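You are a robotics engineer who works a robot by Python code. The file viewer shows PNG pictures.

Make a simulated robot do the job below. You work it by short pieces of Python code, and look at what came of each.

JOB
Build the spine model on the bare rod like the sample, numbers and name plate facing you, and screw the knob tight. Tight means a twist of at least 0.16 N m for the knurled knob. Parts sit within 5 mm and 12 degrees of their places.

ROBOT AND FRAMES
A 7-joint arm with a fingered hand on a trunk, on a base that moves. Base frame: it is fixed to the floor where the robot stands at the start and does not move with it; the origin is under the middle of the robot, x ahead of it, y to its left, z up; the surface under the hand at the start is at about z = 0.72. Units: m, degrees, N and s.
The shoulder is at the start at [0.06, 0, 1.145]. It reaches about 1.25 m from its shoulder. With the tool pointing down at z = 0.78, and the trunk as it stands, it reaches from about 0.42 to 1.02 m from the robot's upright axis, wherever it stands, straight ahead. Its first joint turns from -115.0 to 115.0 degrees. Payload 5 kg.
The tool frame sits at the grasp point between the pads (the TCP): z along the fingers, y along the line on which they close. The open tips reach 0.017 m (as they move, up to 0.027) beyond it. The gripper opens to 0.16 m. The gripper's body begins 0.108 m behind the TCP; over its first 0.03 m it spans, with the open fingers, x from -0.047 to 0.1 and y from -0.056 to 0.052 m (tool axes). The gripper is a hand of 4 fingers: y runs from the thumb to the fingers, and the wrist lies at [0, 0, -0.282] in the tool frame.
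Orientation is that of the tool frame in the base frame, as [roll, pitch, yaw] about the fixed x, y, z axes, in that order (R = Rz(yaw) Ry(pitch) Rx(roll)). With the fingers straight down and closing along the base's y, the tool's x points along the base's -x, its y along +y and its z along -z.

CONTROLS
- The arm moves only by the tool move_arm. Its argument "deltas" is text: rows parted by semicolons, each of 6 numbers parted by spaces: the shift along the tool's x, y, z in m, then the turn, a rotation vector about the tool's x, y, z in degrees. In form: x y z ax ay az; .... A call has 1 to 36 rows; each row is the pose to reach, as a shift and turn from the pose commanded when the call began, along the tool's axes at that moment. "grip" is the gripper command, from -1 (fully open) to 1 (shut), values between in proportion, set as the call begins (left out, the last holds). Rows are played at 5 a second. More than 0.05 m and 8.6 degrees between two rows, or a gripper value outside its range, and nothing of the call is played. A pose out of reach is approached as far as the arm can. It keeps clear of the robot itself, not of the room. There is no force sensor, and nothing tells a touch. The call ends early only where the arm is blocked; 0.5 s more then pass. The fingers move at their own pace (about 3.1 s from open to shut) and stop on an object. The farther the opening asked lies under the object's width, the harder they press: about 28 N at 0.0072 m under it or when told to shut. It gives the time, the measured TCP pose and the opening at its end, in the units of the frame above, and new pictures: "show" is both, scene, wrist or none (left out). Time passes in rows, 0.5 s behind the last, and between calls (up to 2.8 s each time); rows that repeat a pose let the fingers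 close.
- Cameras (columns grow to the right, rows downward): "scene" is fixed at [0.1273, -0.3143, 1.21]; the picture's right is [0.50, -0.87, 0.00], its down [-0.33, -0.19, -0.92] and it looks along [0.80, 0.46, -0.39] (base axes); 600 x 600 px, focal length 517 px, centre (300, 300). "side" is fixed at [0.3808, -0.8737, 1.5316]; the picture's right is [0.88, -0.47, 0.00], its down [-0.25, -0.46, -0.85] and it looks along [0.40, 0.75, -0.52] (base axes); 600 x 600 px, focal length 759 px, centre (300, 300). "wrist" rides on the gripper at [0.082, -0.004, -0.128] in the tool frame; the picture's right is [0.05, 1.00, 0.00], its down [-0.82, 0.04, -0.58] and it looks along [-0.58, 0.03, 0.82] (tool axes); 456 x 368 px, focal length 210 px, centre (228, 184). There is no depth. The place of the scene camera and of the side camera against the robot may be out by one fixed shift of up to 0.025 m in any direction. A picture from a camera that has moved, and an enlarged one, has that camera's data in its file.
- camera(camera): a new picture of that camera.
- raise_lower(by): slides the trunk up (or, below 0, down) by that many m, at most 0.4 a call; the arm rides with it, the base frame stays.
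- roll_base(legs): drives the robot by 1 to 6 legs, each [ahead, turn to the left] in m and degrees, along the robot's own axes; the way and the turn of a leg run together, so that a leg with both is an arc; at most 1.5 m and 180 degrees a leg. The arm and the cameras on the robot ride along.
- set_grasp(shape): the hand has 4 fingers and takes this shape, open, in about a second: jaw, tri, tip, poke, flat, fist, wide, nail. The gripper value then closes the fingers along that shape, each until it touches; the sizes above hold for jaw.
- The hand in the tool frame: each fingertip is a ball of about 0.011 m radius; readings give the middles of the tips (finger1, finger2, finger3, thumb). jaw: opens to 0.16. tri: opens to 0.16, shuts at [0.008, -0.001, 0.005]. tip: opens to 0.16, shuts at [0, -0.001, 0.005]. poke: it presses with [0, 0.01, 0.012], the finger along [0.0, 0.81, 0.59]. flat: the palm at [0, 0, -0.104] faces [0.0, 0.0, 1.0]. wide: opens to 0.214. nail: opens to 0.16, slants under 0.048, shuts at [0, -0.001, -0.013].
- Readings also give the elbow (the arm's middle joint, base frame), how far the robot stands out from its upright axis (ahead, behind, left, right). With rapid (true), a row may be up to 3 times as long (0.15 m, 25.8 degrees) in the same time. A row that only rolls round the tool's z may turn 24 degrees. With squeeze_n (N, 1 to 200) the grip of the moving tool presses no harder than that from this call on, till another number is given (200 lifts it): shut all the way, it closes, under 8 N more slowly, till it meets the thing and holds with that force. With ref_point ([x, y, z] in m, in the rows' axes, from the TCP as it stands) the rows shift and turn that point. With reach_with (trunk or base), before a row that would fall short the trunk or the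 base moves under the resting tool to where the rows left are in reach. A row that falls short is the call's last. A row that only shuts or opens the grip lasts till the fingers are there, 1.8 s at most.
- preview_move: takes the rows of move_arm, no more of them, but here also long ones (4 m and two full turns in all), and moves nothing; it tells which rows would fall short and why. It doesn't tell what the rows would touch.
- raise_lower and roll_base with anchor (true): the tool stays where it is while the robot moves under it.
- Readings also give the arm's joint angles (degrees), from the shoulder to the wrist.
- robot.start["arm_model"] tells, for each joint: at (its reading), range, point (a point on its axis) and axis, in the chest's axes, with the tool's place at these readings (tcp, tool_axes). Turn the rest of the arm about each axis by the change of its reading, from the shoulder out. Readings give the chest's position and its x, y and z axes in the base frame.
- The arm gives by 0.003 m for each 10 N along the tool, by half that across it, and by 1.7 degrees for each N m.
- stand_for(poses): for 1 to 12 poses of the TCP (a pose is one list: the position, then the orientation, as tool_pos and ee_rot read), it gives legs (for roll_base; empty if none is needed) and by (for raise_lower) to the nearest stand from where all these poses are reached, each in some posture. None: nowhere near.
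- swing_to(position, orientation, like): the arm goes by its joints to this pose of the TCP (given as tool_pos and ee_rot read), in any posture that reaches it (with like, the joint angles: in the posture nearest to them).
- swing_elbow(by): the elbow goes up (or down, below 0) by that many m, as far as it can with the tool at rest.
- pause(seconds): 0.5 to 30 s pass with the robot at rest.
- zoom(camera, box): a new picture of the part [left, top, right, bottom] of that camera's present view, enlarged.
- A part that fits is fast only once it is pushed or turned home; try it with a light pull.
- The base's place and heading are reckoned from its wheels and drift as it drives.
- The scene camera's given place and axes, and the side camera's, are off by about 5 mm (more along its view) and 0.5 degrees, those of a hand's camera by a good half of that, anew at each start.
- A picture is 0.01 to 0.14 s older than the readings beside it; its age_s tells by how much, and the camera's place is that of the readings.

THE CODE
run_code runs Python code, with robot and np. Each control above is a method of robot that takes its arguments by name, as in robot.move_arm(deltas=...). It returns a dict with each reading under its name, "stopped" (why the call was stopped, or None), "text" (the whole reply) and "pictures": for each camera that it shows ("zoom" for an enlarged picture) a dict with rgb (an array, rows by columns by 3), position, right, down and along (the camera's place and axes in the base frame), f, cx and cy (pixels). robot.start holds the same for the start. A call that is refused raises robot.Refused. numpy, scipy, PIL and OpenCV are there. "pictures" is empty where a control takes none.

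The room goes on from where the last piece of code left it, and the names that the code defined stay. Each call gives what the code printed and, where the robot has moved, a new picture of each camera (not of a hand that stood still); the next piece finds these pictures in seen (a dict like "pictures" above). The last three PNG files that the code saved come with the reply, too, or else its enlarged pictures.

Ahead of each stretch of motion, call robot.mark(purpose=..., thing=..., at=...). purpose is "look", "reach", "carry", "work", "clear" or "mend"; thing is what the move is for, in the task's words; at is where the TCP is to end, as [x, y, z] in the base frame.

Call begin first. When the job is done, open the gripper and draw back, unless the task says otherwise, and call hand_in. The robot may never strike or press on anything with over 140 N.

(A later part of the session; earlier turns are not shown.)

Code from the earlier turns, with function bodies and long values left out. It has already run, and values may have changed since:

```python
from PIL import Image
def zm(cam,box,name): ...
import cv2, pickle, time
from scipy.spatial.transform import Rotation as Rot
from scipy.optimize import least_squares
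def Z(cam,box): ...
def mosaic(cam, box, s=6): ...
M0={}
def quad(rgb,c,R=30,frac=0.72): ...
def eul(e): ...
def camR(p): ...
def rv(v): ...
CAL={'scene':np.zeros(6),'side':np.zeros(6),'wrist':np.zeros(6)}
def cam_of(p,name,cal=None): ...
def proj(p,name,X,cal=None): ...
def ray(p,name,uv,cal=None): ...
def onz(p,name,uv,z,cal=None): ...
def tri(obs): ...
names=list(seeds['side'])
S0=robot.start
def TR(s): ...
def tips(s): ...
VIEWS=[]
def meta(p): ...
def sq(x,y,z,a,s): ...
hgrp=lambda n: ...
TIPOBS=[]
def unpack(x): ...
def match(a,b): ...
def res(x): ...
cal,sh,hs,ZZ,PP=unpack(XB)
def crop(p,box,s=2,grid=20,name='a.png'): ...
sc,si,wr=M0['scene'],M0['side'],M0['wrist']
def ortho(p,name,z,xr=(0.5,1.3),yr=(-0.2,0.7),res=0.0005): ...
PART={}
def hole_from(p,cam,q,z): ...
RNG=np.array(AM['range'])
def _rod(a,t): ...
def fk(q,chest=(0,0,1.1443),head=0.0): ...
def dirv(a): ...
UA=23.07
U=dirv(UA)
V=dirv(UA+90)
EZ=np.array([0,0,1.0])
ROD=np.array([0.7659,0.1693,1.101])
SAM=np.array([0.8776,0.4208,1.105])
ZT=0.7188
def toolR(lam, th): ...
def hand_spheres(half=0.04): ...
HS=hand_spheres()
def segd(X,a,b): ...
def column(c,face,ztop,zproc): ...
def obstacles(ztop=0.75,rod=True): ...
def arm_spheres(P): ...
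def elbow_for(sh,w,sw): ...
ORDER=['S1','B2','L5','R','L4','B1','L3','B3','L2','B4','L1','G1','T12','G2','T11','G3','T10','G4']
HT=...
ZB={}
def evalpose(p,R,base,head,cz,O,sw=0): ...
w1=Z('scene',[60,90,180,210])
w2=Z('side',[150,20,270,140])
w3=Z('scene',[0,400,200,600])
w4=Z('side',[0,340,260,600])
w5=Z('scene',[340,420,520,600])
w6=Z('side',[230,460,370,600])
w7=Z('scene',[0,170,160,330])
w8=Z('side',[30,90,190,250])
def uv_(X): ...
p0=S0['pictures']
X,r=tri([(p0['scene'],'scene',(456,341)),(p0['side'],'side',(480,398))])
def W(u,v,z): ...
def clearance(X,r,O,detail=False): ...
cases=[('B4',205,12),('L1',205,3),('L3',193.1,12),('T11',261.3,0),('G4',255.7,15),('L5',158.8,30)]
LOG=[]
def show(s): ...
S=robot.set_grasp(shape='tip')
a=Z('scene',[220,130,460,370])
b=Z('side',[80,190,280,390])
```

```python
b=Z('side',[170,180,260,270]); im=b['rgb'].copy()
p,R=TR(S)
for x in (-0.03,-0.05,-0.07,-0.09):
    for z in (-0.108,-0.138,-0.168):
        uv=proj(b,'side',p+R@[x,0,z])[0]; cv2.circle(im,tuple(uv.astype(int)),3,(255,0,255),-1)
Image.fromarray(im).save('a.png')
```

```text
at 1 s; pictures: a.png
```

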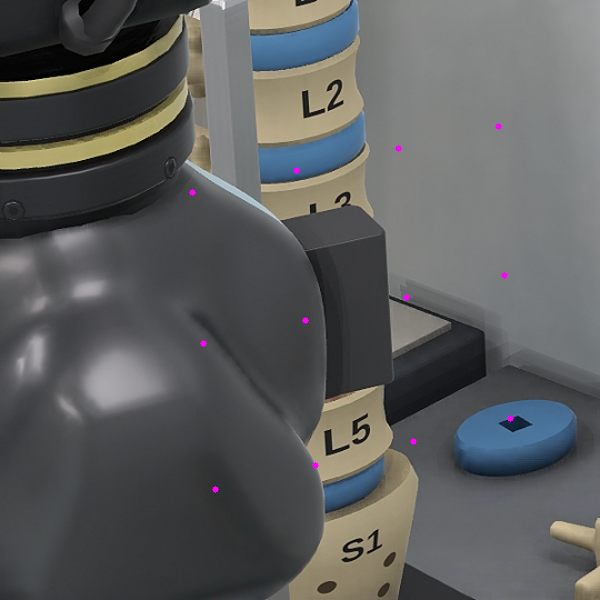

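```python
BASE=dict(xy=np.array([0.0,0.0]),head=0.0)
def swivel(P):
    d=P[5]-P[1]; d=d/np.linalg.norm(d); up=EZ-d*d[2]; up/=np.linalg.norm(up); s=np.cross(up,d); e=P[3]-P[1]
    return np.degrees(np.arctan2(e@s,e@up))
def ik(p,R,q,chest,head=0.0,sw=None,iters=30):
    q=np.array(q,float)
    for it in range(iters):
        t,Rt,P,A=fk(q,chest,head)
        e=np.r_[p-t,Rot.from_matrix(R@Rt.T).as_rotvec()*0.3]
        J=np.vstack([np.cross(A,t-P).T,A.T*0.3])
        if sw is not None:
            s0=swivel(P); g=[]
            for i in range(7):
                if i<4:
                    P2=P.copy(); P2[i+1:]+=np.cross(A[i],P[i+1:]-P[i])*1e-4; g.append(np.radians(swivel(P2)-s0)/1e-4)
                else: g.append(0)
            J=np.vstack([J,np.array(g)*0.1]); e=np.r_[e,np.radians(sw-s0)*0.1]
        if np.linalg.norm(e)<2e-5: break
        dq=J.T@np.linalg.solve(J@J.T+1e-5*np.eye(len(e)),e); m=np.abs(dq).max()
        if m>0.3: dq*=0.3/m
        q+=np.degrees(dq)
    return q,np.linalg.norm(e[:6]),P
print(swivel(fk(S['joint angles'])[2]))
def simple(keys,q,chest,head=0,sw=None):
    out=[]
    for (a,b) in zip(keys[:-1],keys[1:]):
        a=np.array(a,float);b=np.array(b,float)
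        for t in np.linspace(0,1,25)[1:]:
            k=a+(b-a)*t; q,e,P=ik(k[:3],toolR(k[3],k[4]),q,chest,head,sw); out.append(q)
        print('  ',b,q.round(0),round(e,4),'sw',round(swivel(P)))
    return np.array(out)
ch=S['chest position']
for l0,l1 in [(-57,113),(123,293),(123,-67),(33,203)]:
  for sw in (None,-14):
    print(l0,l1,sw)
    o=simple([[0.6333,-0.0838,0.9955,180,0],[0.701,0.001,0.78,l0,32],[0.766,0.169,1.18,l1,32],[0.766,0.169,0.805,l1,32]],S['joint angles'],ch,0,sw)
    print('   max step',np.abs(np.diff(o,axis=0)).max(0).round(0))
```

```text
-10.59686832195572
-57 113 None
   [  0.701   0.001   0.78  -57.     32.   ] [ -4.  59. -21.  90.  45.  67. 106.] 0.0 sw 18
   [  0.766   0.169   1.18  113.     32.   ] [-31.  29.  -7.  85. -30.  70.  12.] 0.0 sw 4
   [  0.766   0.169   0.805 113.     32.   ] [-33.  54. -11.  93. -36.  41.  33.] 0.0 sw 9
   max step [ 5.  3.  4.  3.  5.  4. 11.]
-57 113 -14
   [  0.701   0.001   0.78  -57.     32.   ] [ 21.  58.  16.  90.  11.  56. 129.] 0.0 sw -14
   [  0.766   0.169   1.18  113.     32.   ] [ -7.  31.  26.  85. -46.  78.  23.] 0.0 sw -14
   [  0.766   0.169   0.805 113.     32.   ] [-13.  55.  17.  93. -62.  54.  48.] 0.0 sw -14
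   max step [ 2.  2.  1.  3.  5.  4. 14.]
123 293 None
   [  0.701   0.001   0.78  123.     32.   ] [-43.  56. -37. 115. -12.   8.   1.] 0.0 sw 30
   [  0.766   0.169   1.18  293.     32.   ] [  -5.   34.   -4.   75. -148.  -85.  -29.] 0.0 sw 3
   [  0.766   0.169   0.805 293.     32.   ] [  -3.   57.   -1.   84. -142.  -57.  -47.] 0.0 sw 1
   max step [ 8.  3.  8.  5. 18.  6.  9.]
123 293 -14
   [  0.701   0.001   0.78  123.     32.   ] [  2.  50.  18. 115. -90.  42.  59.] 0.0 sw -14
   [  0.766   0.169   1.18  293.     32.   ] [  12.   36.   23.   75.   18.   80. -199.] 0.0 sw -14
   [  0.766   0.169   0.805 293.     32.   ] [   8.   59.   16.   84.   20.   52. -215.] 0.0 sw -14
   max step [ 2.  2.  1.  5. 84.  6. 91.]
123 -67 None
   [  0.701   0.001   0.78  123.     32.   ] [-43.  56. -37. 115. -12.   8.   1.] 0.0 sw 30
   [  0.766   0.169   1.18  -67.     32.   ] [-34.  46. -57.  75.  60. 102. 135.] 0.0 sw 40
   [  0.766   0.169   0.805 -67.     32.   ] [-30.  68. -46.  84.  74.  81. 117.] 0.0 sw 42
   max step [5. 2. 4. 4. 4. 8. 7.]
123 -67 -14
   [  0.701   0.001   0.78  123.     32.   ] [  2.  50.  18. 115. -90.  42.  59.] 0.0 sw -14
   [  0.766   0.169   1.18  -67.     32.   ] [ 12.  36.  23.  75.  18.  80. 161.] 0.0 sw -14
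   [  0.766   0.169   0.805 -67.     32.   ] [  8.  59.  16.  84.  20.  52. 145.] 0.0 sw -14
   max step [ 2.  2.  1.  4. 10.  5.  9.]
33 203 None
   [ 0.701  0.001  0.78  33.    32.   ] [-21.  63. -23.  82.   6.  67.  58.] 0.0 sw 20
   [  0.766   0.169   1.18  203.     32.   ] [ 12.  15.  27. 107.  -3.  28. -99.] 0.0 sw -8
   [  0.766   0.169   0.805 203.     32.   ] [ -5.  46.   8. 115. -10. -12. -94.] 0.0 sw -6
   max step [ 7.  3.  7.  3.  7.  4. 14.]
33 203 -14
   [ 0.701  0.001  0.78  33.    32.   ] [  4.  61.  16.  82. -29.  71.  82.] 0.0 sw -14
   [  0.766   0.169   1.18  203.     32.   ] [ 26.  18.  45. 107. -16.  29. -87.] 0.0 sw -14
   [  0.766   0.169   0.805 203.     32.   ] [   5.   47.   19.  115. -160.   13.   51.] 0.0 sw -14
   max step [ 3.  2.  2.  3. 15.  3. 17.]
at 1 s; pictures: none, as the robot has not moved
```

```python
from scipy.interpolate import PchipInterpolator, CubicSpline
CMD=dict(p=np.array([0.6333,-0.0838,0.9955]),R=toolR(180,0),k=np.array([180.,0,0]))
def poseR(lam,th,side=0): return toolR(lam,th)@rv(np.array([np.radians(side),0,0]))
def gcmd(w): return float(np.clip(1-2*w/0.16,-1,1))
def make_path(keys,vmax=0.035,wmax=7.8,nmin=3,ease=True):
    # keys rows: x y z lam th side ; starts from the commanded pose; returns rows of the same form
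    K=np.array([np.r_[CMD['p'],CMD['k']]]+[np.r_[k,np.zeros(6-len(k))] for k in keys],float)
    return path_from(K,vmax,wmax,nmin,ease)
def path_from(K,vmax=0.035,wmax=7.8,nmin=3,ease=True):
    d=np.diff(K,axis=0); seg=np.maximum(np.linalg.norm(d[:,:3],axis=1)/vmax,np.linalg.norm(d[:,3:],axis=1)/wmax)+1e-6
    s=np.r_[0,np.cumsum(seg)]
    f=PchipInterpolator(s,K,axis=0)
    ss=np.linspace(0,s[-1],600); Y=f(ss); d=np.diff(Y,axis=0)
    ds=np.maximum(np.linalg.norm(d[:,:3],axis=1)/vmax,np.linalg.norm(d[:,3:],axis=1)/wmax)+1e-9; cs=np.r_[0,np.cumsum(ds)]
    n=max(nmin,int(np.ceil(cs[-1])))
    while True:
        i=np.arange(n); w=np.minimum(1,np.minimum((i+1)/2.5,(n-i)/3.5)) if ease else np.ones(n)
        if w.sum()>=cs[-1]: break
        n+=1
    tt=np.cumsum(w)/w.sum()*cs[-1]
    out=f(np.interp(tt,cs,ss)); out[-1]=K[-1]
    return out
def rows_text(path):
    rows=[]
    for k in path:
        dp=CMD['R'].T@(k[:3]-CMD['p']); dr=Rot.from_matrix(CMD['R'].T@poseR(*k[3:])).as_rotvec(degrees=True)
        rows.append(' '.join('%.5f'%x for x in dp)+' '+' '.join('%.3f'%x for x in dr))
    return '; '.join(rows)
def play(path,grip=None,squeeze=None,verbose=True):
    global S
    nch=int(np.ceil(len(path)/36))
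    for ch in np.array_split(np.array(path),nch):
        kw={}
        if grip is not None: kw['grip']=grip
        if squeeze is not None: kw['squeeze_n']=squeeze
        S=robot.move_arm(deltas=rows_text(ch),**kw); LOG.append({k:v for k,v in S.items() if k!='pictures'})
        CMD.update(p=ch[-1][:3].copy(),R=poseR(*ch[-1][3:]),k=ch[-1][3:].copy())
        p,R=TR(S); ep=p-CMD['p']; er=Rot.from_matrix(R@CMD['R'].T).as_rotvec(degrees=True)
        if S['stopped'] or np.linalg.norm(ep)>0.004 or np.linalg.norm(er)>2:
            print('!!',S['text']); return False
    if verbose:
        show(S); print(' err mm',ep*1000,'deg',er,'rows',len(path),'swivel',round(swivel(fk(S['joint angles'])[2]),1))
    return True
c=PART['S1']['c']; lam=PART['S1']['a']-90
hov=c+[0,0,0.04]+dirv(lam)*0.012
path=make_path([[0.66,-0.07,0.95,70,12],[*hov,lam,32]],wmax=8.3)
print(len(path)); print(robot.preview_move(deltas=rows_text(path[:36]))['text'])
robot.mark(purpose='reach',thing='sacrum S1',at=list(c-[0,0,0.008]))
play(path,grip=gcmd(0.068))
```

```text
31
would fall short: row 23, 24, 25, 26, 27, 28, 29, 30, 31 (row 23: the arm would meet the robot's body; short by 0.001 m and 47.0 degrees; another posture of the arm reaches the last pose; with reach_with the robot looks for a place from which the rows are in reach)
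fingertips at the last pose, as now bent (base frame): [[0.621, -0.103, 0.823], [0.63, -0.054, 0.821], [0.593, -0.061, 0.854], [0.784, 0.044, 0.823]]
t 7.6 pos [0.7074, -0.0089, 0.8263] rot [-179.8, 32.2, -56.9] open 0.0679 stopped None
 q [-2.4, 55.4, -19.2, 89.2, 41.0, 69.3, 108.9] elbow [0.4936, 0.0056, 1.3963] chest [0.0006, -0.0004, 1.1443] base [-0.0004, -0.0001, -0.1]
 tips [[0.0301, 0.1252, -0.0147], [-0.0002, 0.045, 0.0065], [-0.03, 0.1256, -0.0153], [-0.0003, -0.0481, 0.0036]]
 err mm [-0.2012 -0.0198 -0.5131] deg [ 0.2601 -0.0328 -0.0663] rows 31 swivel 15.8
at 8 s; pictures: scene, wrist, side
```

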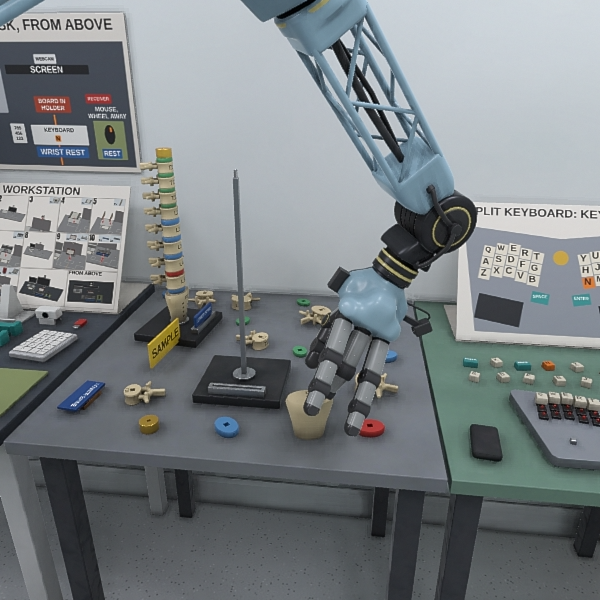

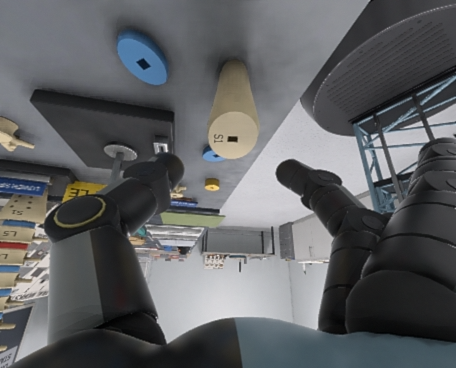

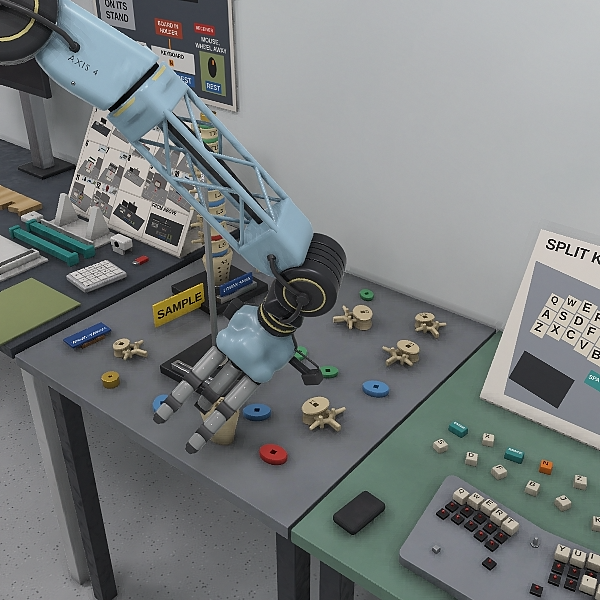

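```python
Wm=mosaic('wrist',[0,0,456,244],3)
Image.fromarray(Wm['rgb']).save('a.png')
a=Z('scene',[280,190,490,400]); im=a['rgb'].copy()
p,R=TR(S)
def drawS(im,pic,cam,X,r,col=(255,0,255)):
    uv=proj(pic,cam,X); C,_=cam_of(pic,cam)
    for u_,x_,r_ in zip(uv,X,r): cv2.circle(im,tuple(np.round(u_).astype(int)),int(pic['f']*r_/np.linalg.norm(x_-C)),col,1)
drawS(im,a,'scene',p+HS[:,:3]@R.T,HS[:,3])
Image.fromarray(np.hstack([a['rgb'],im])).save('b.png')
```

```text
at 8 s; pictures: a.png, b.png
```

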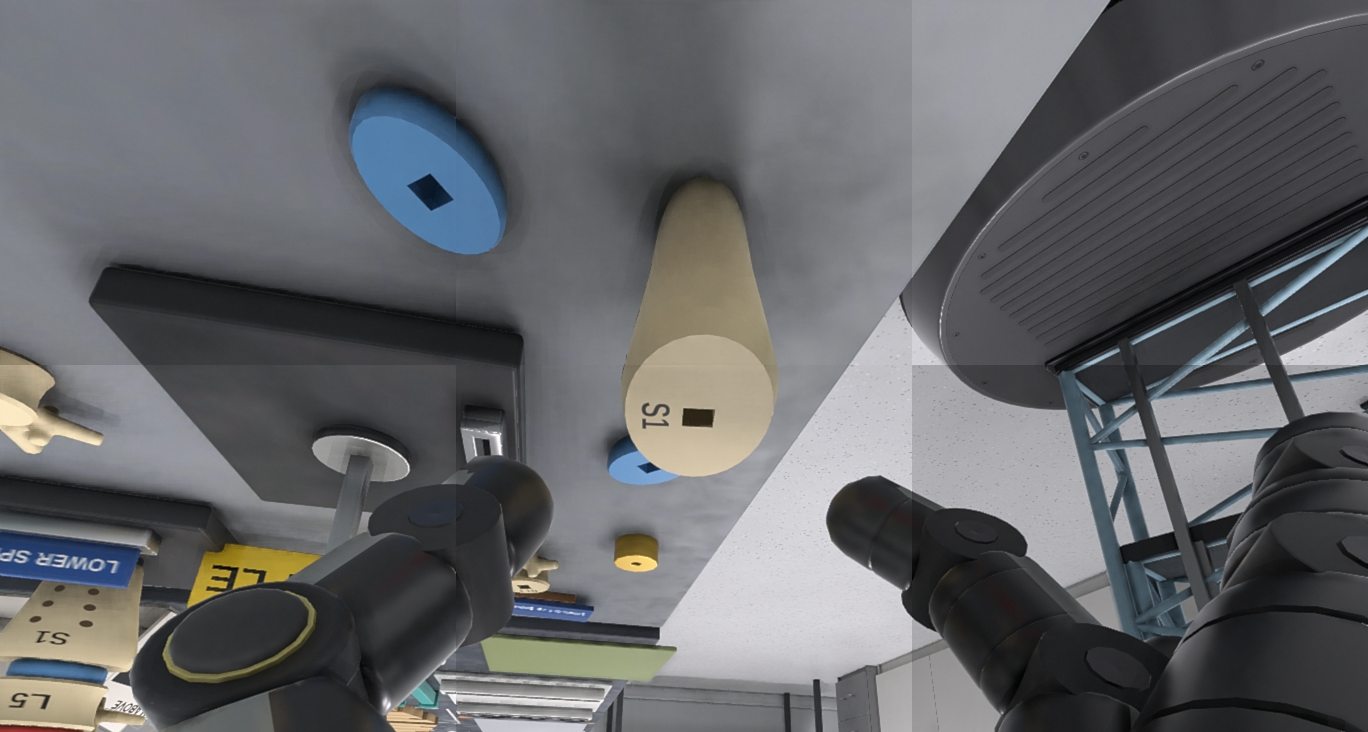

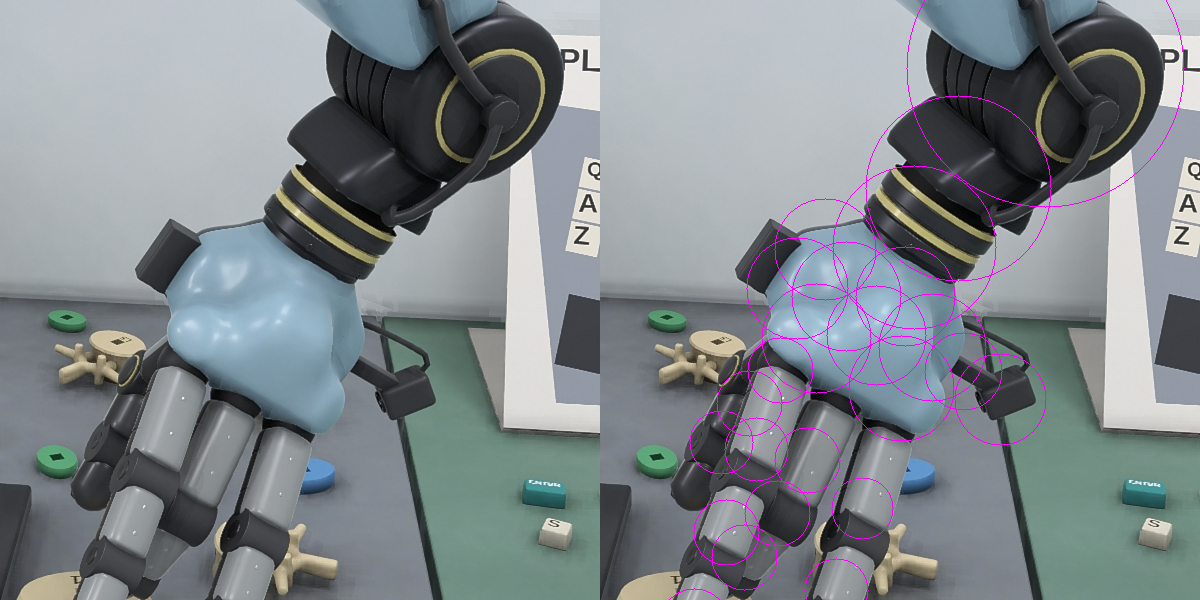

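```python
rim=[(1368,14),(1300,32),(1200,70),(1100,127),(1020,190),(965,260),(941,320),(950,368),(990,397),(1050,408)]
for z in (0.15,0.2,0.25,0.3,0.35):
    X=onz(Wm,'wrist',rim,z); A=np.c_[2*X[:,:2],np.ones(len(X))]; s_=np.linalg.lstsq(A,(X[:,:2]**2).sum(1),rcond=None)[0]
    print(z,s_[:2],np.sqrt(s_[2]+s_[0]**2+s_[1]**2),X[[0,3,6,9],:2].ravel(), 'column',onz(Wm,'wrist',[(1048,365),(1368,205)],z)[:,:2].ravel(), 'skirt',onz(Wm,'wrist',[(900,297),(1108,2)],z-0.2)[:,:2].ravel())
def zoom_at(cam,X,ref=None,half=None):
    ref=ref or robot.camera(camera=cam)['pictures'][cam]
    uv=proj(ref,cam,X)[0]
    w,h=(76,61) if cam=='wrist' else (100,100)
    if half: w,h=int(w*half),int(h*half)
    Wd,Hd=(456,368) if cam=='wrist' else (600,600)
    l=int(np.clip(uv[0]-w/2,0,Wd-w)); t=int(np.clip(uv[1]-h/2,0,Hd-h))
    return Z(cam,[l,t,l+w,t+h])
def hole_obs(cam,X,ref=None,frac=0.72):
    p=zoom_at(cam,X,ref); uv=proj(p,cam,X)[0]
    Rr=int(p['f']*0.0095/np.linalg.norm(X-cam_of(p,cam)[0]))+8
    q=quad(p['rgb'],uv,Rr,frac)
    return p,q
def tile(p,q,size=300,extra=None):
    c=q.mean(0); Rr=max(30,int(np.abs(q-c).max()*1.6)); src=cv2.copyMakeBorder(p['rgb'],Rr,Rr,Rr,Rr,cv2.BORDER_REPLICATE); ci=c.astype(int)
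    im=cv2.resize(src[ci[1]:ci[1]+2*Rr,ci[0]:ci[0]+2*Rr],(size,size),interpolation=cv2.INTER_CUBIC); k=size/(2*Rr)
    cv2.polylines(im,[np.round((q-ci+Rr)*k-0.5).astype(np.int32)],True,(255,0,255),1)
    if extra is not None: cv2.polylines(im,[np.round((extra-ci+Rr)*k-0.5).astype(np.int32)],True,(0,255,255),1)
    return im
ref=robot.camera(camera='wrist')['pictures']['wrist']
T=[];NEW=[]
for n in ['S1','B2']:
    p,q=hole_obs('wrist',PART[n]['c'],ref); NEW.append((meta(p),'wrist',n,q)); T.append(tile(p,q,extra=proj(p,'wrist',sq(*PART[n]['c'],np.radians(PART[n]['a']),hs))))
    print(n,hole_from(p,'wrist',q,PART[n]['c'][2]),PART[n],p['position'],p['along'])
p=zoom_at('wrist',np.array([0.5874,0.2244,0.7352]),ref); print(proj(p,'wrist',[0.5874,0.2244,0.7352])); T.append(cv2.resize(p['rgb'],(372,300)))
Image.fromarray(np.hstack(T)).save('a.png'); Image.fromarray(p['rgb']).save('b.png'); pk=p
```

```text
0.15 [-0.1959  0.0345] 0.3285226157127186 [ 0.0394 -0.1983  0.13    0.0061  0.0036  0.2962 -0.3703  0.3096] column [-0.2404  0.2489 -0.2478 -0.1498] skirt [-0.0903  0.4195  0.1089 -0.036 ]
0.2 [-0.1295  0.0241] 0.3063212832509459 [ 0.0899 -0.1929  0.1744 -0.0023  0.0565  0.2682 -0.2921  0.2806] column [-0.171   0.224  -0.1779 -0.1477] skirt [-0.0436  0.3909  0.145  -0.0405]
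0.25 [-0.0631  0.0137] 0.2841199507891734 [ 0.1404 -0.1876  0.2188 -0.0108  0.1094  0.2401 -0.2139  0.2516] column [-0.1016  0.1991 -0.108  -0.1457] skirt [ 0.003   0.3622  0.181  -0.0449]
0.3 [0.0033 0.0034] 0.26191861832740093 [ 0.1909 -0.1822  0.2631 -0.0192  0.1623  0.2121 -0.1357  0.2227] column [-0.0322  0.1743 -0.0381 -0.1436] skirt [ 0.0497  0.3336  0.2171 -0.0493]
0.35 [ 0.0697 -0.007 ] 0.2397172858656284 [ 0.2414 -0.1768  0.3075 -0.0277  0.2152  0.184  -0.0576  0.1937] column [ 0.0372  0.1494  0.0318 -0.1415] skirt [ 0.0963  0.3049  0.2531 -0.0537]
S1 (array([0.6977, 0.0024, 0.7868]), np.float64(-57.03476514641922)) {'c': array([0.7011, 0.0012, 0.7868]), 'a': np.float64(33.06001916737978)} [ 0.7855 -0.1196  0.8914] [-0.5264  0.7586 -0.3841]
B2 (array([0.7746, 0.0275, 0.7298]), np.float64(-28.823106252894693)) {'c': array([0.777 , 0.0261, 0.7298]), 'a': np.float64(60.79438952908984)} [ 0.7855 -0.1196  0.8914] [-0.5264  0.7586 -0.3841]
[[228.4478 189.1894]]
at 8 s; pictures: a.png, b.png
```

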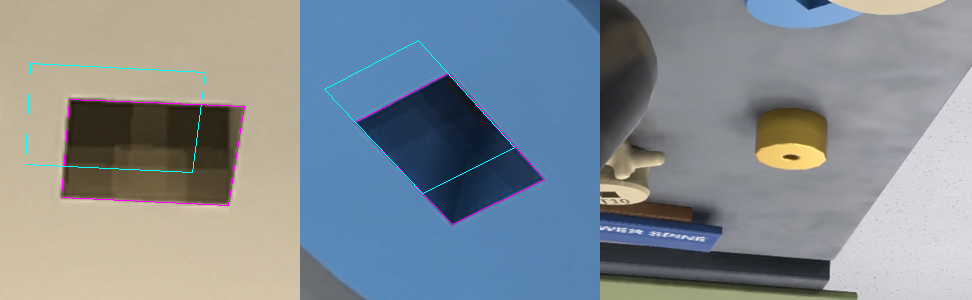

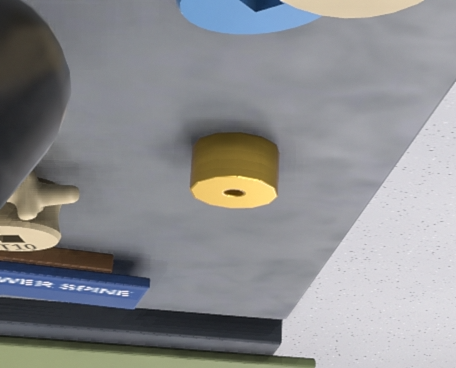

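```python
from scipy.sparse import lil_matrix
VIEWS+=NEW
PTS=[(meta(sc),'scene','knob',(892,1741)),(meta(si),'side','knob',(662,1297)),(meta(wr),'wrist','knob',(1573,197)),(meta(pk),'wrist','knob',(234.3,192.6)),
     (meta(sc),'scene','tip',(1412.6,234.6)),(meta(si),'side','tip',(1217,70.4)),(meta(sc),'scene','collar',(1465,1457.5))]
pc=zoom_at('wrist',np.array([0.7659,0.1693,0.7447]),ref); Image.fromarray(cv2.resize(pc['rgb'],None,fx=3,fy=3,interpolation=cv2.INTER_CUBIC)).save('a.png')
PN=['knob','tip','collar']; PX={'knob':np.array([0.5874,0.2244,0.7352]),'tip':ROD.copy(),'collar':np.array([0.7659,0.1693,0.7447])}
def vkey(p): return tuple(np.round(p['position'],4))
def BA(verbose=True):
    global hs,ZT,ROD,BAres
    vk=sorted({vkey(p) for p,c,n,q in VIEWS+PTS if c=='wrist'})
    nn=len(names); o1=23; o2=o1+3*nn; o3=o2+3*len(PN)
    x0=np.r_[CAL['scene'],CAL['side'],CAL['wrist'],sh,hs,ZT,np.concatenate([np.r_[PART[n]['c'][:2],np.radians(PART[n]['a'])] for n in names]),np.concatenate([PX[k] for k in PN]),np.zeros(6*len(vk))]
    def f(x):
        cal={'scene':x[0:6],'side':x[6:12],'wrist':x[12:18]}; r=[]
        def cl(p,c):
            if c!='wrist': return cal
            i=vk.index(vkey(p)); return {'wrist':x[12:18]+x[o3+6*i:o3+6*i+6]}
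        for p,c,n,q in VIEWS:
            i=o1+3*names.index(n); uv=proj(p,c,sq(x[i],x[i+1],x[22]+HT[n],x[i+2],x[21]),cl(p,c)); r.append((uv-match(uv,q)).ravel()/0.5)
        for p,c,n,uv in PTS:
            i=o2+3*PN.index(n); r.append((proj(p,c,x[i:i+3],cl(p,c))[0]-uv)/0.6)
        r.append((x[o2+3:o2+5]-x[o2+6:o2+8])/0.0001)
        for p,c,X,uv in TIPOBS: r.append((proj(p,c,X,cal)[0]-uv)/8)
        for c in ['scene','side']:
            r.append((camR(M0[c])@cal[c][:3]-x[18:21])/0.005); r.append(cal[c][3:]/np.radians(0.5))
        r.append(x[18:21]/0.015); r.append(cal['wrist'][:3]/0.003); r.append(cal['wrist'][3:]/np.radians(0.3))
        r.append((x[o3:].reshape(-1,6)/np.r_[[0.0002]*3,[np.radians(0.05)]*3]).ravel())
        return np.concatenate(r)
    sol=least_squares(f,x0,x_scale=0.001); x=sol.x; BAres=sol
    CAL.update(scene=x[0:6].copy(),side=x[6:12].copy(),wrist=x[12:18].copy()); hs=x[21]; ZT=x[22]
    for i,n in enumerate(names): PART[n]=dict(c=np.r_[x[o1+3*i:o1+3*i+2],ZT+HT[n]],a=np.degrees(x[o1+3*i+2]))
    for i,k in enumerate(PN): PX[k]=x[o2+3*i:o2+3*i+3].copy()
    ROD=PX['tip'].copy()
    sd=np.sqrt(np.diag(np.linalg.inv(sol.jac.T@sol.jac)))
    if verbose:
        print('rms',np.sqrt(np.mean(sol.fun**2)),'hs',hs,'ZT',ZT,'+-',sd[22]); print(CAL); print('sd wrist',sd[12:18]); print(PX,'sd tip',sd[o2+3:o2+6]); print('nuisance',x[o3:].reshape(-1,6)*1000)
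BA(); print(PART['S1'],PART['B2'],proj(pc,'wrist',PX['collar'])*3)
```

```text
rms 0.3701838547481232 hs 0.008773055171999338 ZT 0.7199678317459182 +- 0.0005798072717639208
{'scene': array([-0.0056, -0.0114, -0.0089, -0.0032,  0.0052, -0.003 ]), 'side': array([-0.0056, -0.0112, -0.0054, -0.0002, -0.0011,  0.0014]), 'wrist': array([-0.0016, -0.002 , -0.0009, -0.0039,  0.003 ,  0.0087])}
sd wrist [0.0004 0.0005 0.0005 0.0008 0.0021 0.0019]
{'knob': array([0.587 , 0.2238, 0.7362]), 'tip': array([0.7651, 0.1682, 1.102 ]), 'collar': array([0.7651, 0.1683, 0.7459])} sd tip [0.0006 0.0005 0.0006]
nuisance [[-0.0573 -0.0083  0.0402  0.2621  0.3371 -0.4835]
 [ 0.0013 -0.039  -0.02   -0.2681 -0.4405  0.6439]]
{'c': array([0.7   , 0.0004, 0.788 ]), 'a': np.float64(32.79902667360072)} {'c': array([0.7759, 0.0252, 0.731 ]), 'a': np.float64(60.8682571822899)} [[716.2007 582.9099]]
at 8 s; pictures: a.png
```

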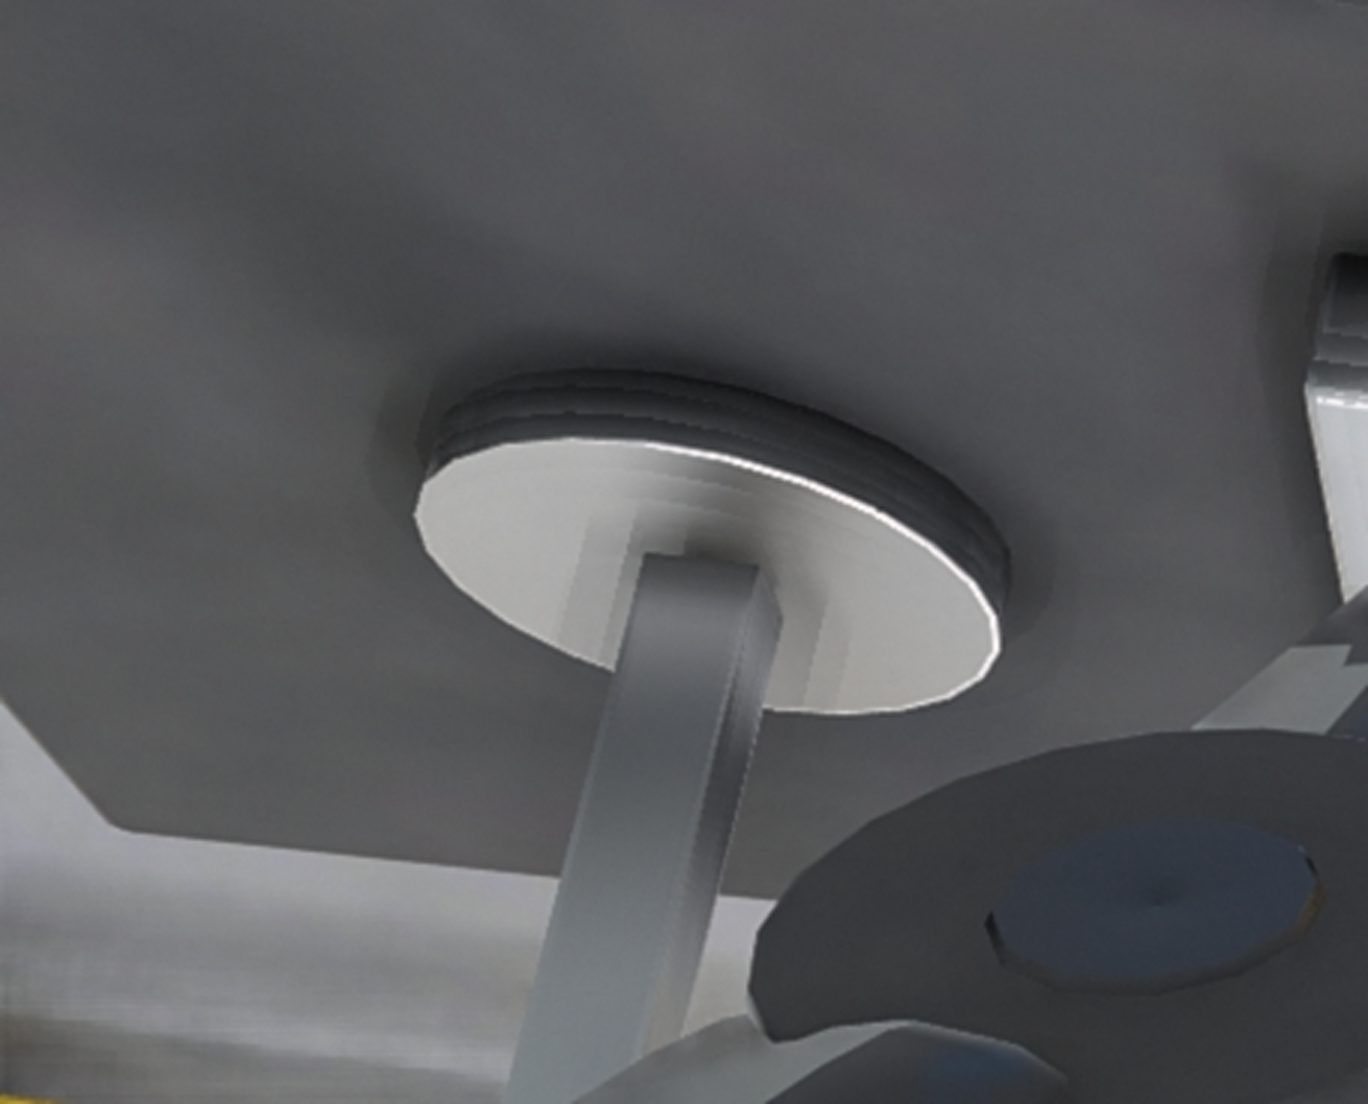

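```python
PTS.append((meta(pc),'wrist','collar',(712/3,582.5/3))); BA(False); print(PX,PART['S1'])
PIN=np.array([0,-0.0005,0.005])
def tcp_for(pt,lam,th,side=0): return np.r_[pt-poseR(lam,th,side)@PIN,lam,th,side]
c=PART['S1']['c']; lam=PART['S1']['a']-90
k=tcp_for(c-[0,0,0.013],lam,32); k[2]+=0.0005
play(make_path([k],vmax=0.02))
ref=robot.camera(camera='wrist')['pictures']['wrist']
p,q=hole_obs('wrist',c,ref); print(hole_from(p,'wrist',q,c[2]),PART['S1']); VIEWS.append((meta(p),'wrist','S1',q))
Image.fromarray(Z('wrist',[114,92,342,276])['rgb']).save('a.png')
```

```text
{'knob': array([0.5871, 0.2238, 0.7362]), 'tip': array([0.7655, 0.1683, 1.1018]), 'collar': array([0.7656, 0.1683, 0.7457])} {'c': array([0.6999, 0.0003, 0.7879]), 'a': np.float64(32.749481566154834)}
t 9.0 pos [0.7007, 0.0002, 0.7798] rot [-179.7, 32.2, -56.8] open 0.0679 stopped None
 q [-2.1, 58.9, -17.8, 89.4, 42.4, 65.9, 107.2] elbow [0.5098, 0.0006, 1.3683] chest [0.0006, -0.0003, 1.1443] base [-0.0004, -0.0001, -0.1]
 tips [[0.0301, 0.1252, -0.0147], [-0.0002, 0.045, 0.0065], [-0.03, 0.1256, -0.0153], [-0.0003, -0.0481, 0.0036]]
 err mm [-0.2519  2.4062  0.1273] deg [ 0.3061 -0.1043  0.2911] rows 5 swivel 15.4
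(array([ 0.7011, -0.0011,  0.7879]), np.float64(-57.24549109947287)) {'c': array([0.6999, 0.0003, 0.7879]), 'a': np.float64(32.749481566154834)}
at 9 s; pictures: scene, wrist, side, a.png
```

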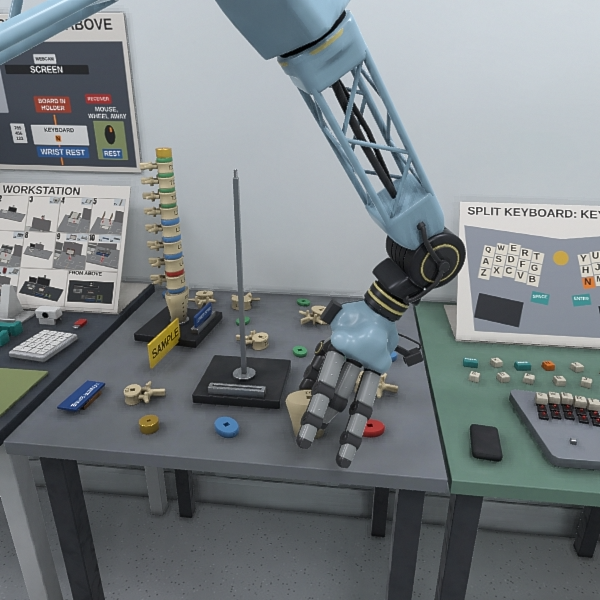

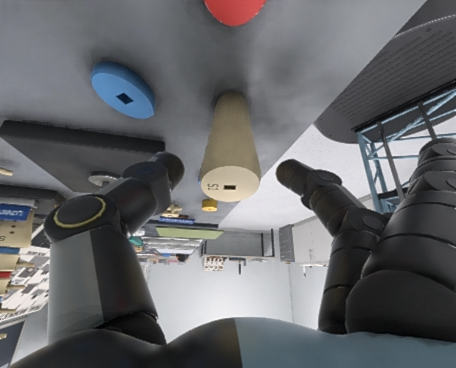

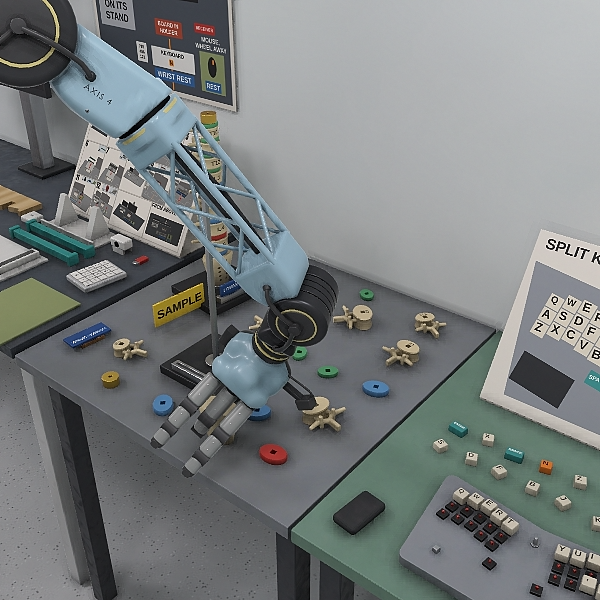

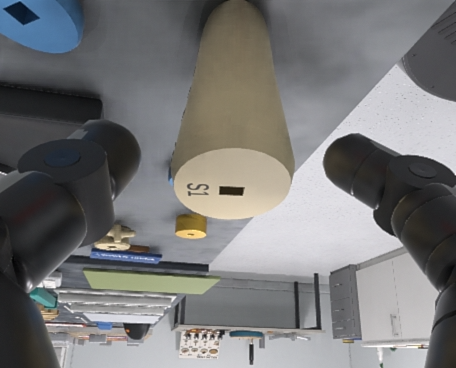

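```python
r=robot.camera(camera='wrist'); print(r['text']); print({k:v for k,v in r['pictures']['wrist'].items() if k!='rgb'}); print(p['position'],CMD['p'])
print(LOG[-1]['text'])
```

```text
taken
{'position': array([ 0.779 , -0.113 ,  0.8434]), 'right': array([-0.8136, -0.5805, -0.0316]), 'down': array([-0.2465,  0.2952,  0.9231]), 'along': array([-0.5265,  0.7589, -0.3833]), 'f': 210.0, 'cx': 228.0, 'cy': 184.0, 'age_s': 0.124}
[ 0.779  -0.113   0.8434] [ 0.701  -0.0022  0.7797]
time: 9.0
tool_pos: [0.7007, 0.0002, 0.7798]
ee_rot: [-179.7, 32.2, -56.8]
opening: 0.0679
shape: tip
fingertips: [[0.0301, 0.1252, -0.0147], [-0.0002, 0.045, 0.0065], [-0.03, 0.1256, -0.0153], [-0.0003, -0.0481, 0.0036]]
joint angles: [-2.1, 58.9, -17.8, 89.4, 42.4, 65.9, 107.2]
elbow: [0.5098, 0.0006, 1.3683]
joints allow a turn about the tool's z of: [70.0, -350.0]
trunk travel left (down, up): [-0.5, 0.49]
robot x, y, heading: [-0.0004, -0.0001, -0.1]
stands out: [0.851, 0.31, 0.35, 0.35]
chest position: [0.0006, -0.0003, 1.1443]
chest axes: [[1.0, 0.0, -0.0001], [0.0, 1.0, 0.0], [0.0001, 0.0, 1.0]]
at 9 s; pictures: none, as the robot has not moved
```

```python
p0_,R0_=TR(S0); w0=S0['pictures']['wrist']
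RC=R0_.T@camR(w0); PC=R0_.T@(w0['position']-p0_); print(PC)
def tool_of(pic):
    R=camR(pic)@RC.T; return pic['position']-R@PC,R
def rest(verbose=True):
    ref=robot.camera(camera='wrist')['pictures']['wrist']; p,R=tool_of(ref)
    if verbose: print('rest err mm',(p-CMD['p'])*1000,'deg',Rot.from_matrix(R@CMD['R'].T).as_rotvec(degrees=True))
    return p,R,ref
pT,RT,ref=rest(); print('S1 hole in tool',RT.T@(PART['S1']['c']-pT))
def hold(): return np.array([np.r_[CMD['p'],CMD['k']]])
play(hold(),grip=1,squeeze=10)
pT,RT,ref=rest()
p,q=hole_obs('wrist',c,ref); print(hole_from(p,'wrist',q,c[2]),PART['S1'])
Image.fromarray(Z('wrist',[152,122,304,244])['rgb']).save('a.png')
```

```text
[ 0.0816 -0.0039 -0.1272]
rest err mm [ 0.5809  2.1281 -0.3125] deg [ 0.4079 -0.1578  0.236 ]
S1 hole in tool [-0.0056  0.0011 -0.0066]
t 11.1 pos [0.7008, 0.0004, 0.7796] rot [-179.7, 32.2, -56.8] open 0.0367 stopped None
 q [-2.1, 58.9, -17.8, 89.4, 42.4, 65.8, 107.2] elbow [0.5105, 0.0046, 1.3673] chest [0.0007, -0.0002, 1.1443] base [-0.0004, -0.0001, -0.1]
 tips [[0.03, 0.1144, -0.0064], [0.0011, 0.0282, 0.0062], [-0.0298, 0.1139, -0.0061], [-0.0005, -0.0298, 0.0043]]
 err mm [-0.1519  2.6062 -0.0727] deg [ 0.3061 -0.1043  0.2911] rows 1 swivel 15.4
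rest err mm [ 0.7159  2.2973 -0.5091] deg [ 0.37   -0.174   0.2275]
(array([ 0.7007, -0.0012,  0.7879]), np.float64(-57.00762652216718)) {'c': array([0.6999, 0.0003, 0.7879]), 'a': np.float64(32.749481566154834)}
at 11 s; pictures: scene, wrist, side, a.png
```

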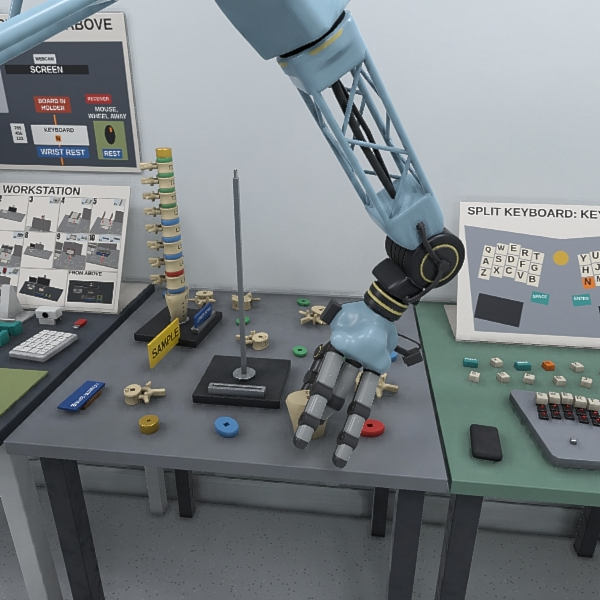

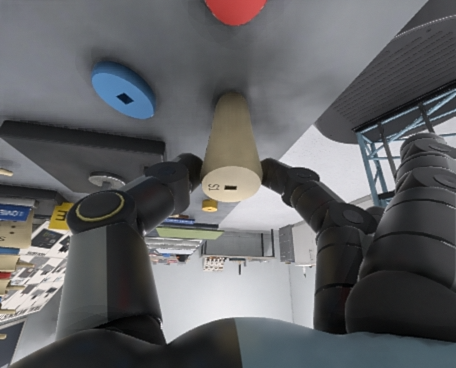

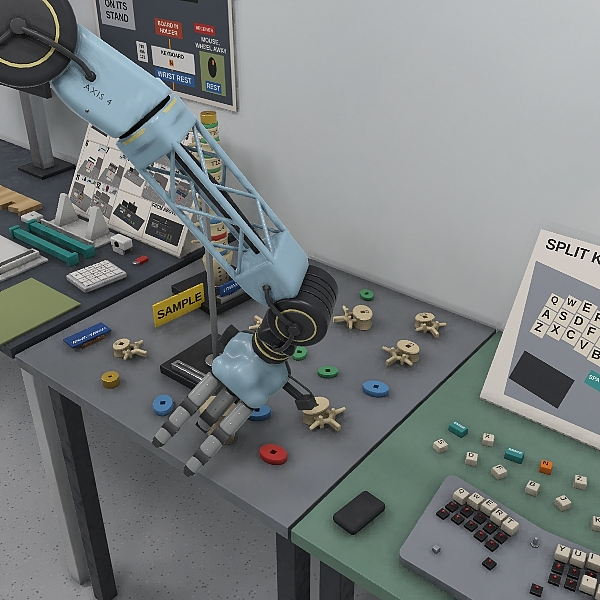

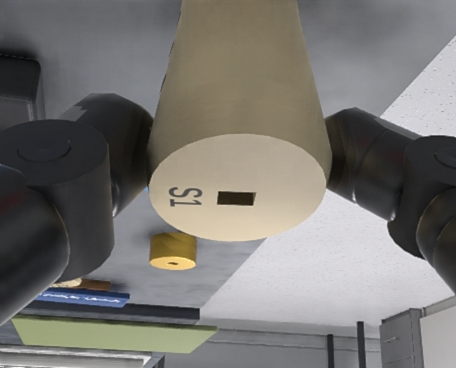

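```python
def hand_spheres(w=0.045,shape='tip',shut=False):
    half=w/2; S_=[]
    for x in (-0.025,0.025):
        for y in (-0.032,0.03):
            for z in (-0.125,-0.15): S_.append((x,y,z,0.026))
    S_+=[(-0.052,y,z,0.013) for y in (-0.005,0.005) for z in (-0.135,-0.155)]
    S_+=[(0,0,-0.18,0.038),(0,0,-0.215,0.043),(0,0,-0.282,0.066),(0.09,-0.004,-0.134,0.02),(0.06,0,-0.14,0.02)]
    xs=(0,) if shape=='tip' else (-0.03,0,0.03)
    for t in (0.2,0.45,0.75):
        for x in xs: S_.append((x,0.035+(half+0.011-0.035)*t+0.022*np.sin(np.pi*t),-0.105+0.111*t,0.015))
        S_.append((0,-0.035-(half+0.013-0.035)*t-0.022*np.sin(np.pi*t),-0.105+0.111*t,0.018))
    if shape=='tip':
        e=(0.114,-0.006) if shut else (0.125,-0.015)
        for x in (-0.03,0.03):
            for t,r in ((0.25,.014),(0.5,.015),(0.78,.014),(1,.011)): S_.append((x,0.035+(e[0]-0.035)*t,-0.105+(e[1]+0.105)*t,r))
    else:
        for x in (-0.03,0.03): S_.append((x,half+0.011,0.006,0.011))
    S_+=[(0,half+0.011,0.006,0.011),(0,-half-0.013,0.004,0.013)]
    return np.array(S_)
ONTABLE=set(ORDER)|{'knob','plate'}
AB=dict(S1=(.035,.0213),L5=(.027,.019),L4=(.026,.018),L3=(.0245,.0175),L2=(.0235,.017),L1=(.022,.0165),T12=(.021,.0155),T11=(.02,.015),T10=(.019,.0145),R=(.0235,.017),**{'B%d'%i:(.0235,.017) for i in range(1,5)},**{'G%d'%i:(.019,.0143) for i in range(1,5)})
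def part_pts(n):
    # surface sample points in the part frame (x front, y left, z from the top face)
    a,b=AB[n]; h=HT[n]; t=np.linspace(0,2*np.pi,12,endpoint=False); L=[]
    for z in ([0,-h] if n!='S1' else [0,-h/2,-h]):
        k=1 if n!='S1' else 1+z/h*0.4
        L+=list(np.stack([b*k*np.cos(t),a*k*np.sin(t),np.full(12,z)],1)); L.append([0,0,z])
    if n[0] in 'LT':
        z=-h/2+0.003; L+=[[-b-0.012,s*(a*0.6),-0.001] for s in (-1,1)]+[[-b-0.012,s*(a+d),z] for s in (-1,1) for d in (0.004,0.014)]+[[-b-d,0,z+0.003] for d in (0.02,0.032,0.044)]
    return np.array(L)
def part_world(n):
    return PART[n]['c']+part_pts(n)@rv(np.radians([0,0,PART[n]['a']])).T
def box_d(X,c,ang,hx,hy,ztop):
    d=X-np.r_[c[:2],0]; a=np.abs(d@dirv(ang))-hx; b=np.abs(d@dirv(ang+90))-hy; z=X[:,2]-ztop
    return np.linalg.norm(np.clip(np.stack([a,b,z],1),0,None),axis=1)+np.minimum(np.maximum(np.maximum(a,b),z),0)
def clear_all(X,r,ztop,skip=()):
    D=clearance(X,r,obstacles(ztop),True)
    D['table']=np.min(X[:,2]-0.72-r)
    D['stand']=min(np.min(box_d(X,ROD,UA,0.07,0.075,0.74)-r),np.min(box_d(X,ROD-0.054*U,UA,0.008,0.05,0.751)-r))
    D['sbase']=min(np.min(box_d(X,SAM,286.4,0.07,0.075,0.74)-r),np.min(box_d(X,SAM+0.054*dirv(286.4),286.4,0.008,0.05,0.775)-r))
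    for n in ONTABLE:
        if n in skip: continue
        if n=='knob': D[n]=np.min(box_d(X,PX['knob'],0,0.015,0.015,0.736)-r)
        elif n=='plate': D[n]=np.min(box_d(X,np.array([0.585,0.368]),17,0.043,0.02,0.74)-r)
        else: D[n]=np.min(np.linalg.norm(X[:,None]-part_world(n)[None],axis=2).min(1)-r-0.002)
    for s in skip: D.pop(s,None)
    return D
def check(path,ztop,w=0.045,held=None,skip=(),q=None,chest=None,head=None,shape='tip',shut=False,verbose=True,sw=None,start=None):
    q=np.array(S['joint angles'] if q is None else q,float); chest=S['chest position'] if chest is None else chest; head=S['robot x, y, heading'][2] if head is None else head
    H=hand_spheres(w,shape,shut); best={}; qs=[q]; prev=np.r_[CMD['p'],CMD['k']] if start is None else start
    for i,k0 in enumerate(path):
        for k in ((prev+k0)/2,k0):
            R=poseR(*k[3:]); q,e,P=ik(k[:3],R,q,chest,head,sw,iters=8)
            if e>0.002: best['reach']=(-e,i)
            Xa,ra=arm_spheres(P); groups=[('hand',k[:3]+H[:,:3]@R.T,H[:,3]),('arm',Xa,ra)]
            if held is not None: groups.append(('part',k[:3]+held@R.T,np.zeros(len(held))))
            for g,X,r in groups:
                for nm,d in clear_all(X,r,ztop,skip).items():
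                    if (g+':'+nm) not in best or d<best[g+':'+nm][0]: best[g+':'+nm]=(d,i)
        qs.append(q); prev=k0
    qs=np.array(qs); marg=np.minimum(qs-RNG[:,0],RNG[:,1]-qs).min(0)
    if verbose:
        print('rows',len(path),'tight:',[(k,round(v[0]*1000),v[1]) for k,v in sorted(best.items(),key=lambda kv:kv[1][0])[:7]])
        print('  q end',q.round(0),'sw',round(swivel(P)),'limit margin',marg.round(0),'min|j6|',np.abs(qs[:,5]).min().round(0),'max step',np.abs(np.diff(qs,axis=0)).max(0).round(0))
    return best,qs,P
# part pose in the tool frame
def grab(n,pT,RT):
    Rp=rv(np.radians([0,0,PART[n]['a']])); ONTABLE.discard(n)
    return dict(n=n,t=RT.T@(PART[n]['c']-pT),R=RT.T@Rp)
HELD=grab('S1',*TR(S)); print(HELD)
def heldpts(): return HELD['t']+part_pts(HELD['n'])@HELD['R'].T
FACE=203.07
def tcp_at(top,lam,th,side=0): return np.r_[top-poseR(lam,th,side)@HELD['t'],lam,th,side]
lam1=lam+(FACE-PART['S1']['a'])
kh=tcp_at(ROD+[0,0,0.068+0.008],lam1,32)-np.r_[-0.0002,0.0024,0,0,0,0]
path=make_path([np.r_[CMD['p']+[0,-0.004,0.06],lam+3,32],[0.695,-0.005,1.02,lam+55,32],[0.725,0.08,1.175,lam+120,32],kh])
check(path,0.75,held=heldpts(),shut=True); print(kh)
```

```text
{'n': 'S1', 't': array([-0.0048,  0.0007, -0.0069]), 'R': array([[ 0.0067, -0.8462, -0.5329],
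       [-1.    , -0.0051, -0.0044],
       [ 0.001 ,  0.5329, -0.8462]])}
rows 26 tight: [('part:rod', 2, 25), ('part:table', 7, 0), ('hand:B2', 43, 0), ('hand:table', 45, 0), ('part:R', 46, 0), ('part:B2', 48, 0), ('hand:rod', 53, 23)]
  q end [-25.  29.  -0.  86. -34.  70.  15.] sw 0 limit margin [ 87.  47. 127.  57. 122.  20.  64.] min|j6| 66.0 max step [2. 2. 1. 2. 4. 4. 5.]
[  0.7649   0.166    1.1695 113.07    32.       0.    ]
at 11 s; pictures: none, as the robot has not moved
```

```python
path=make_path([np.r_[CMD['p']+[0,-0.004,0.06],lam+3,32],[0.695,-0.005,1.02,lam+55,32],[0.73,0.09,1.185,lam+130,32],kh])
robot.mark(purpose='carry',thing='sacrum S1',at=[0.766,0.168,0.805])
play(path)
pT,RT,ref=rest()
zs=zoom_at('scene',ROD+[0,0,0.04],S0['pictures']['scene']); zi=zoom_at('side',ROD+[0,0,0.04],S0['pictures']['side'])
zw=Z('wrist',[152,60,304,244])
Image.fromarray(np.hstack([zs['rgb'],zi['rgb']])).save('a.png'); Image.fromarray(zw['rgb']).save('b.png')
```

```text
t 16.9 pos [0.7639, 0.1671, 1.1693] rot [-179.9, 31.9, 113.1] open 0.0365 stopped None
 q [-25.5, 28.7, -0.4, 86.0, -33.9, 70.4, 15.3] elbow [0.3124, 0.1159, 1.5609] chest [0.0007, -0.0001, 1.1443] base [-0.0004, -0.0001, -0.1]
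 tips [[0.03, 0.0992, 0.0028], [0.0011, 0.0282, 0.0062], [-0.0293, 0.0991, 0.0037], [-0.0005, -0.0298, 0.0043]]
 err mm [-0.9837  1.0904 -0.1845] deg [ 0.0587  0.1173 -0.0229] rows 26 swivel 0.2
rest err mm [-0.9251  0.6575  1.1137] deg [-0.0559  0.0933 -0.1173]
at 17 s; pictures: scene, wrist, side, a.png, b.png
```

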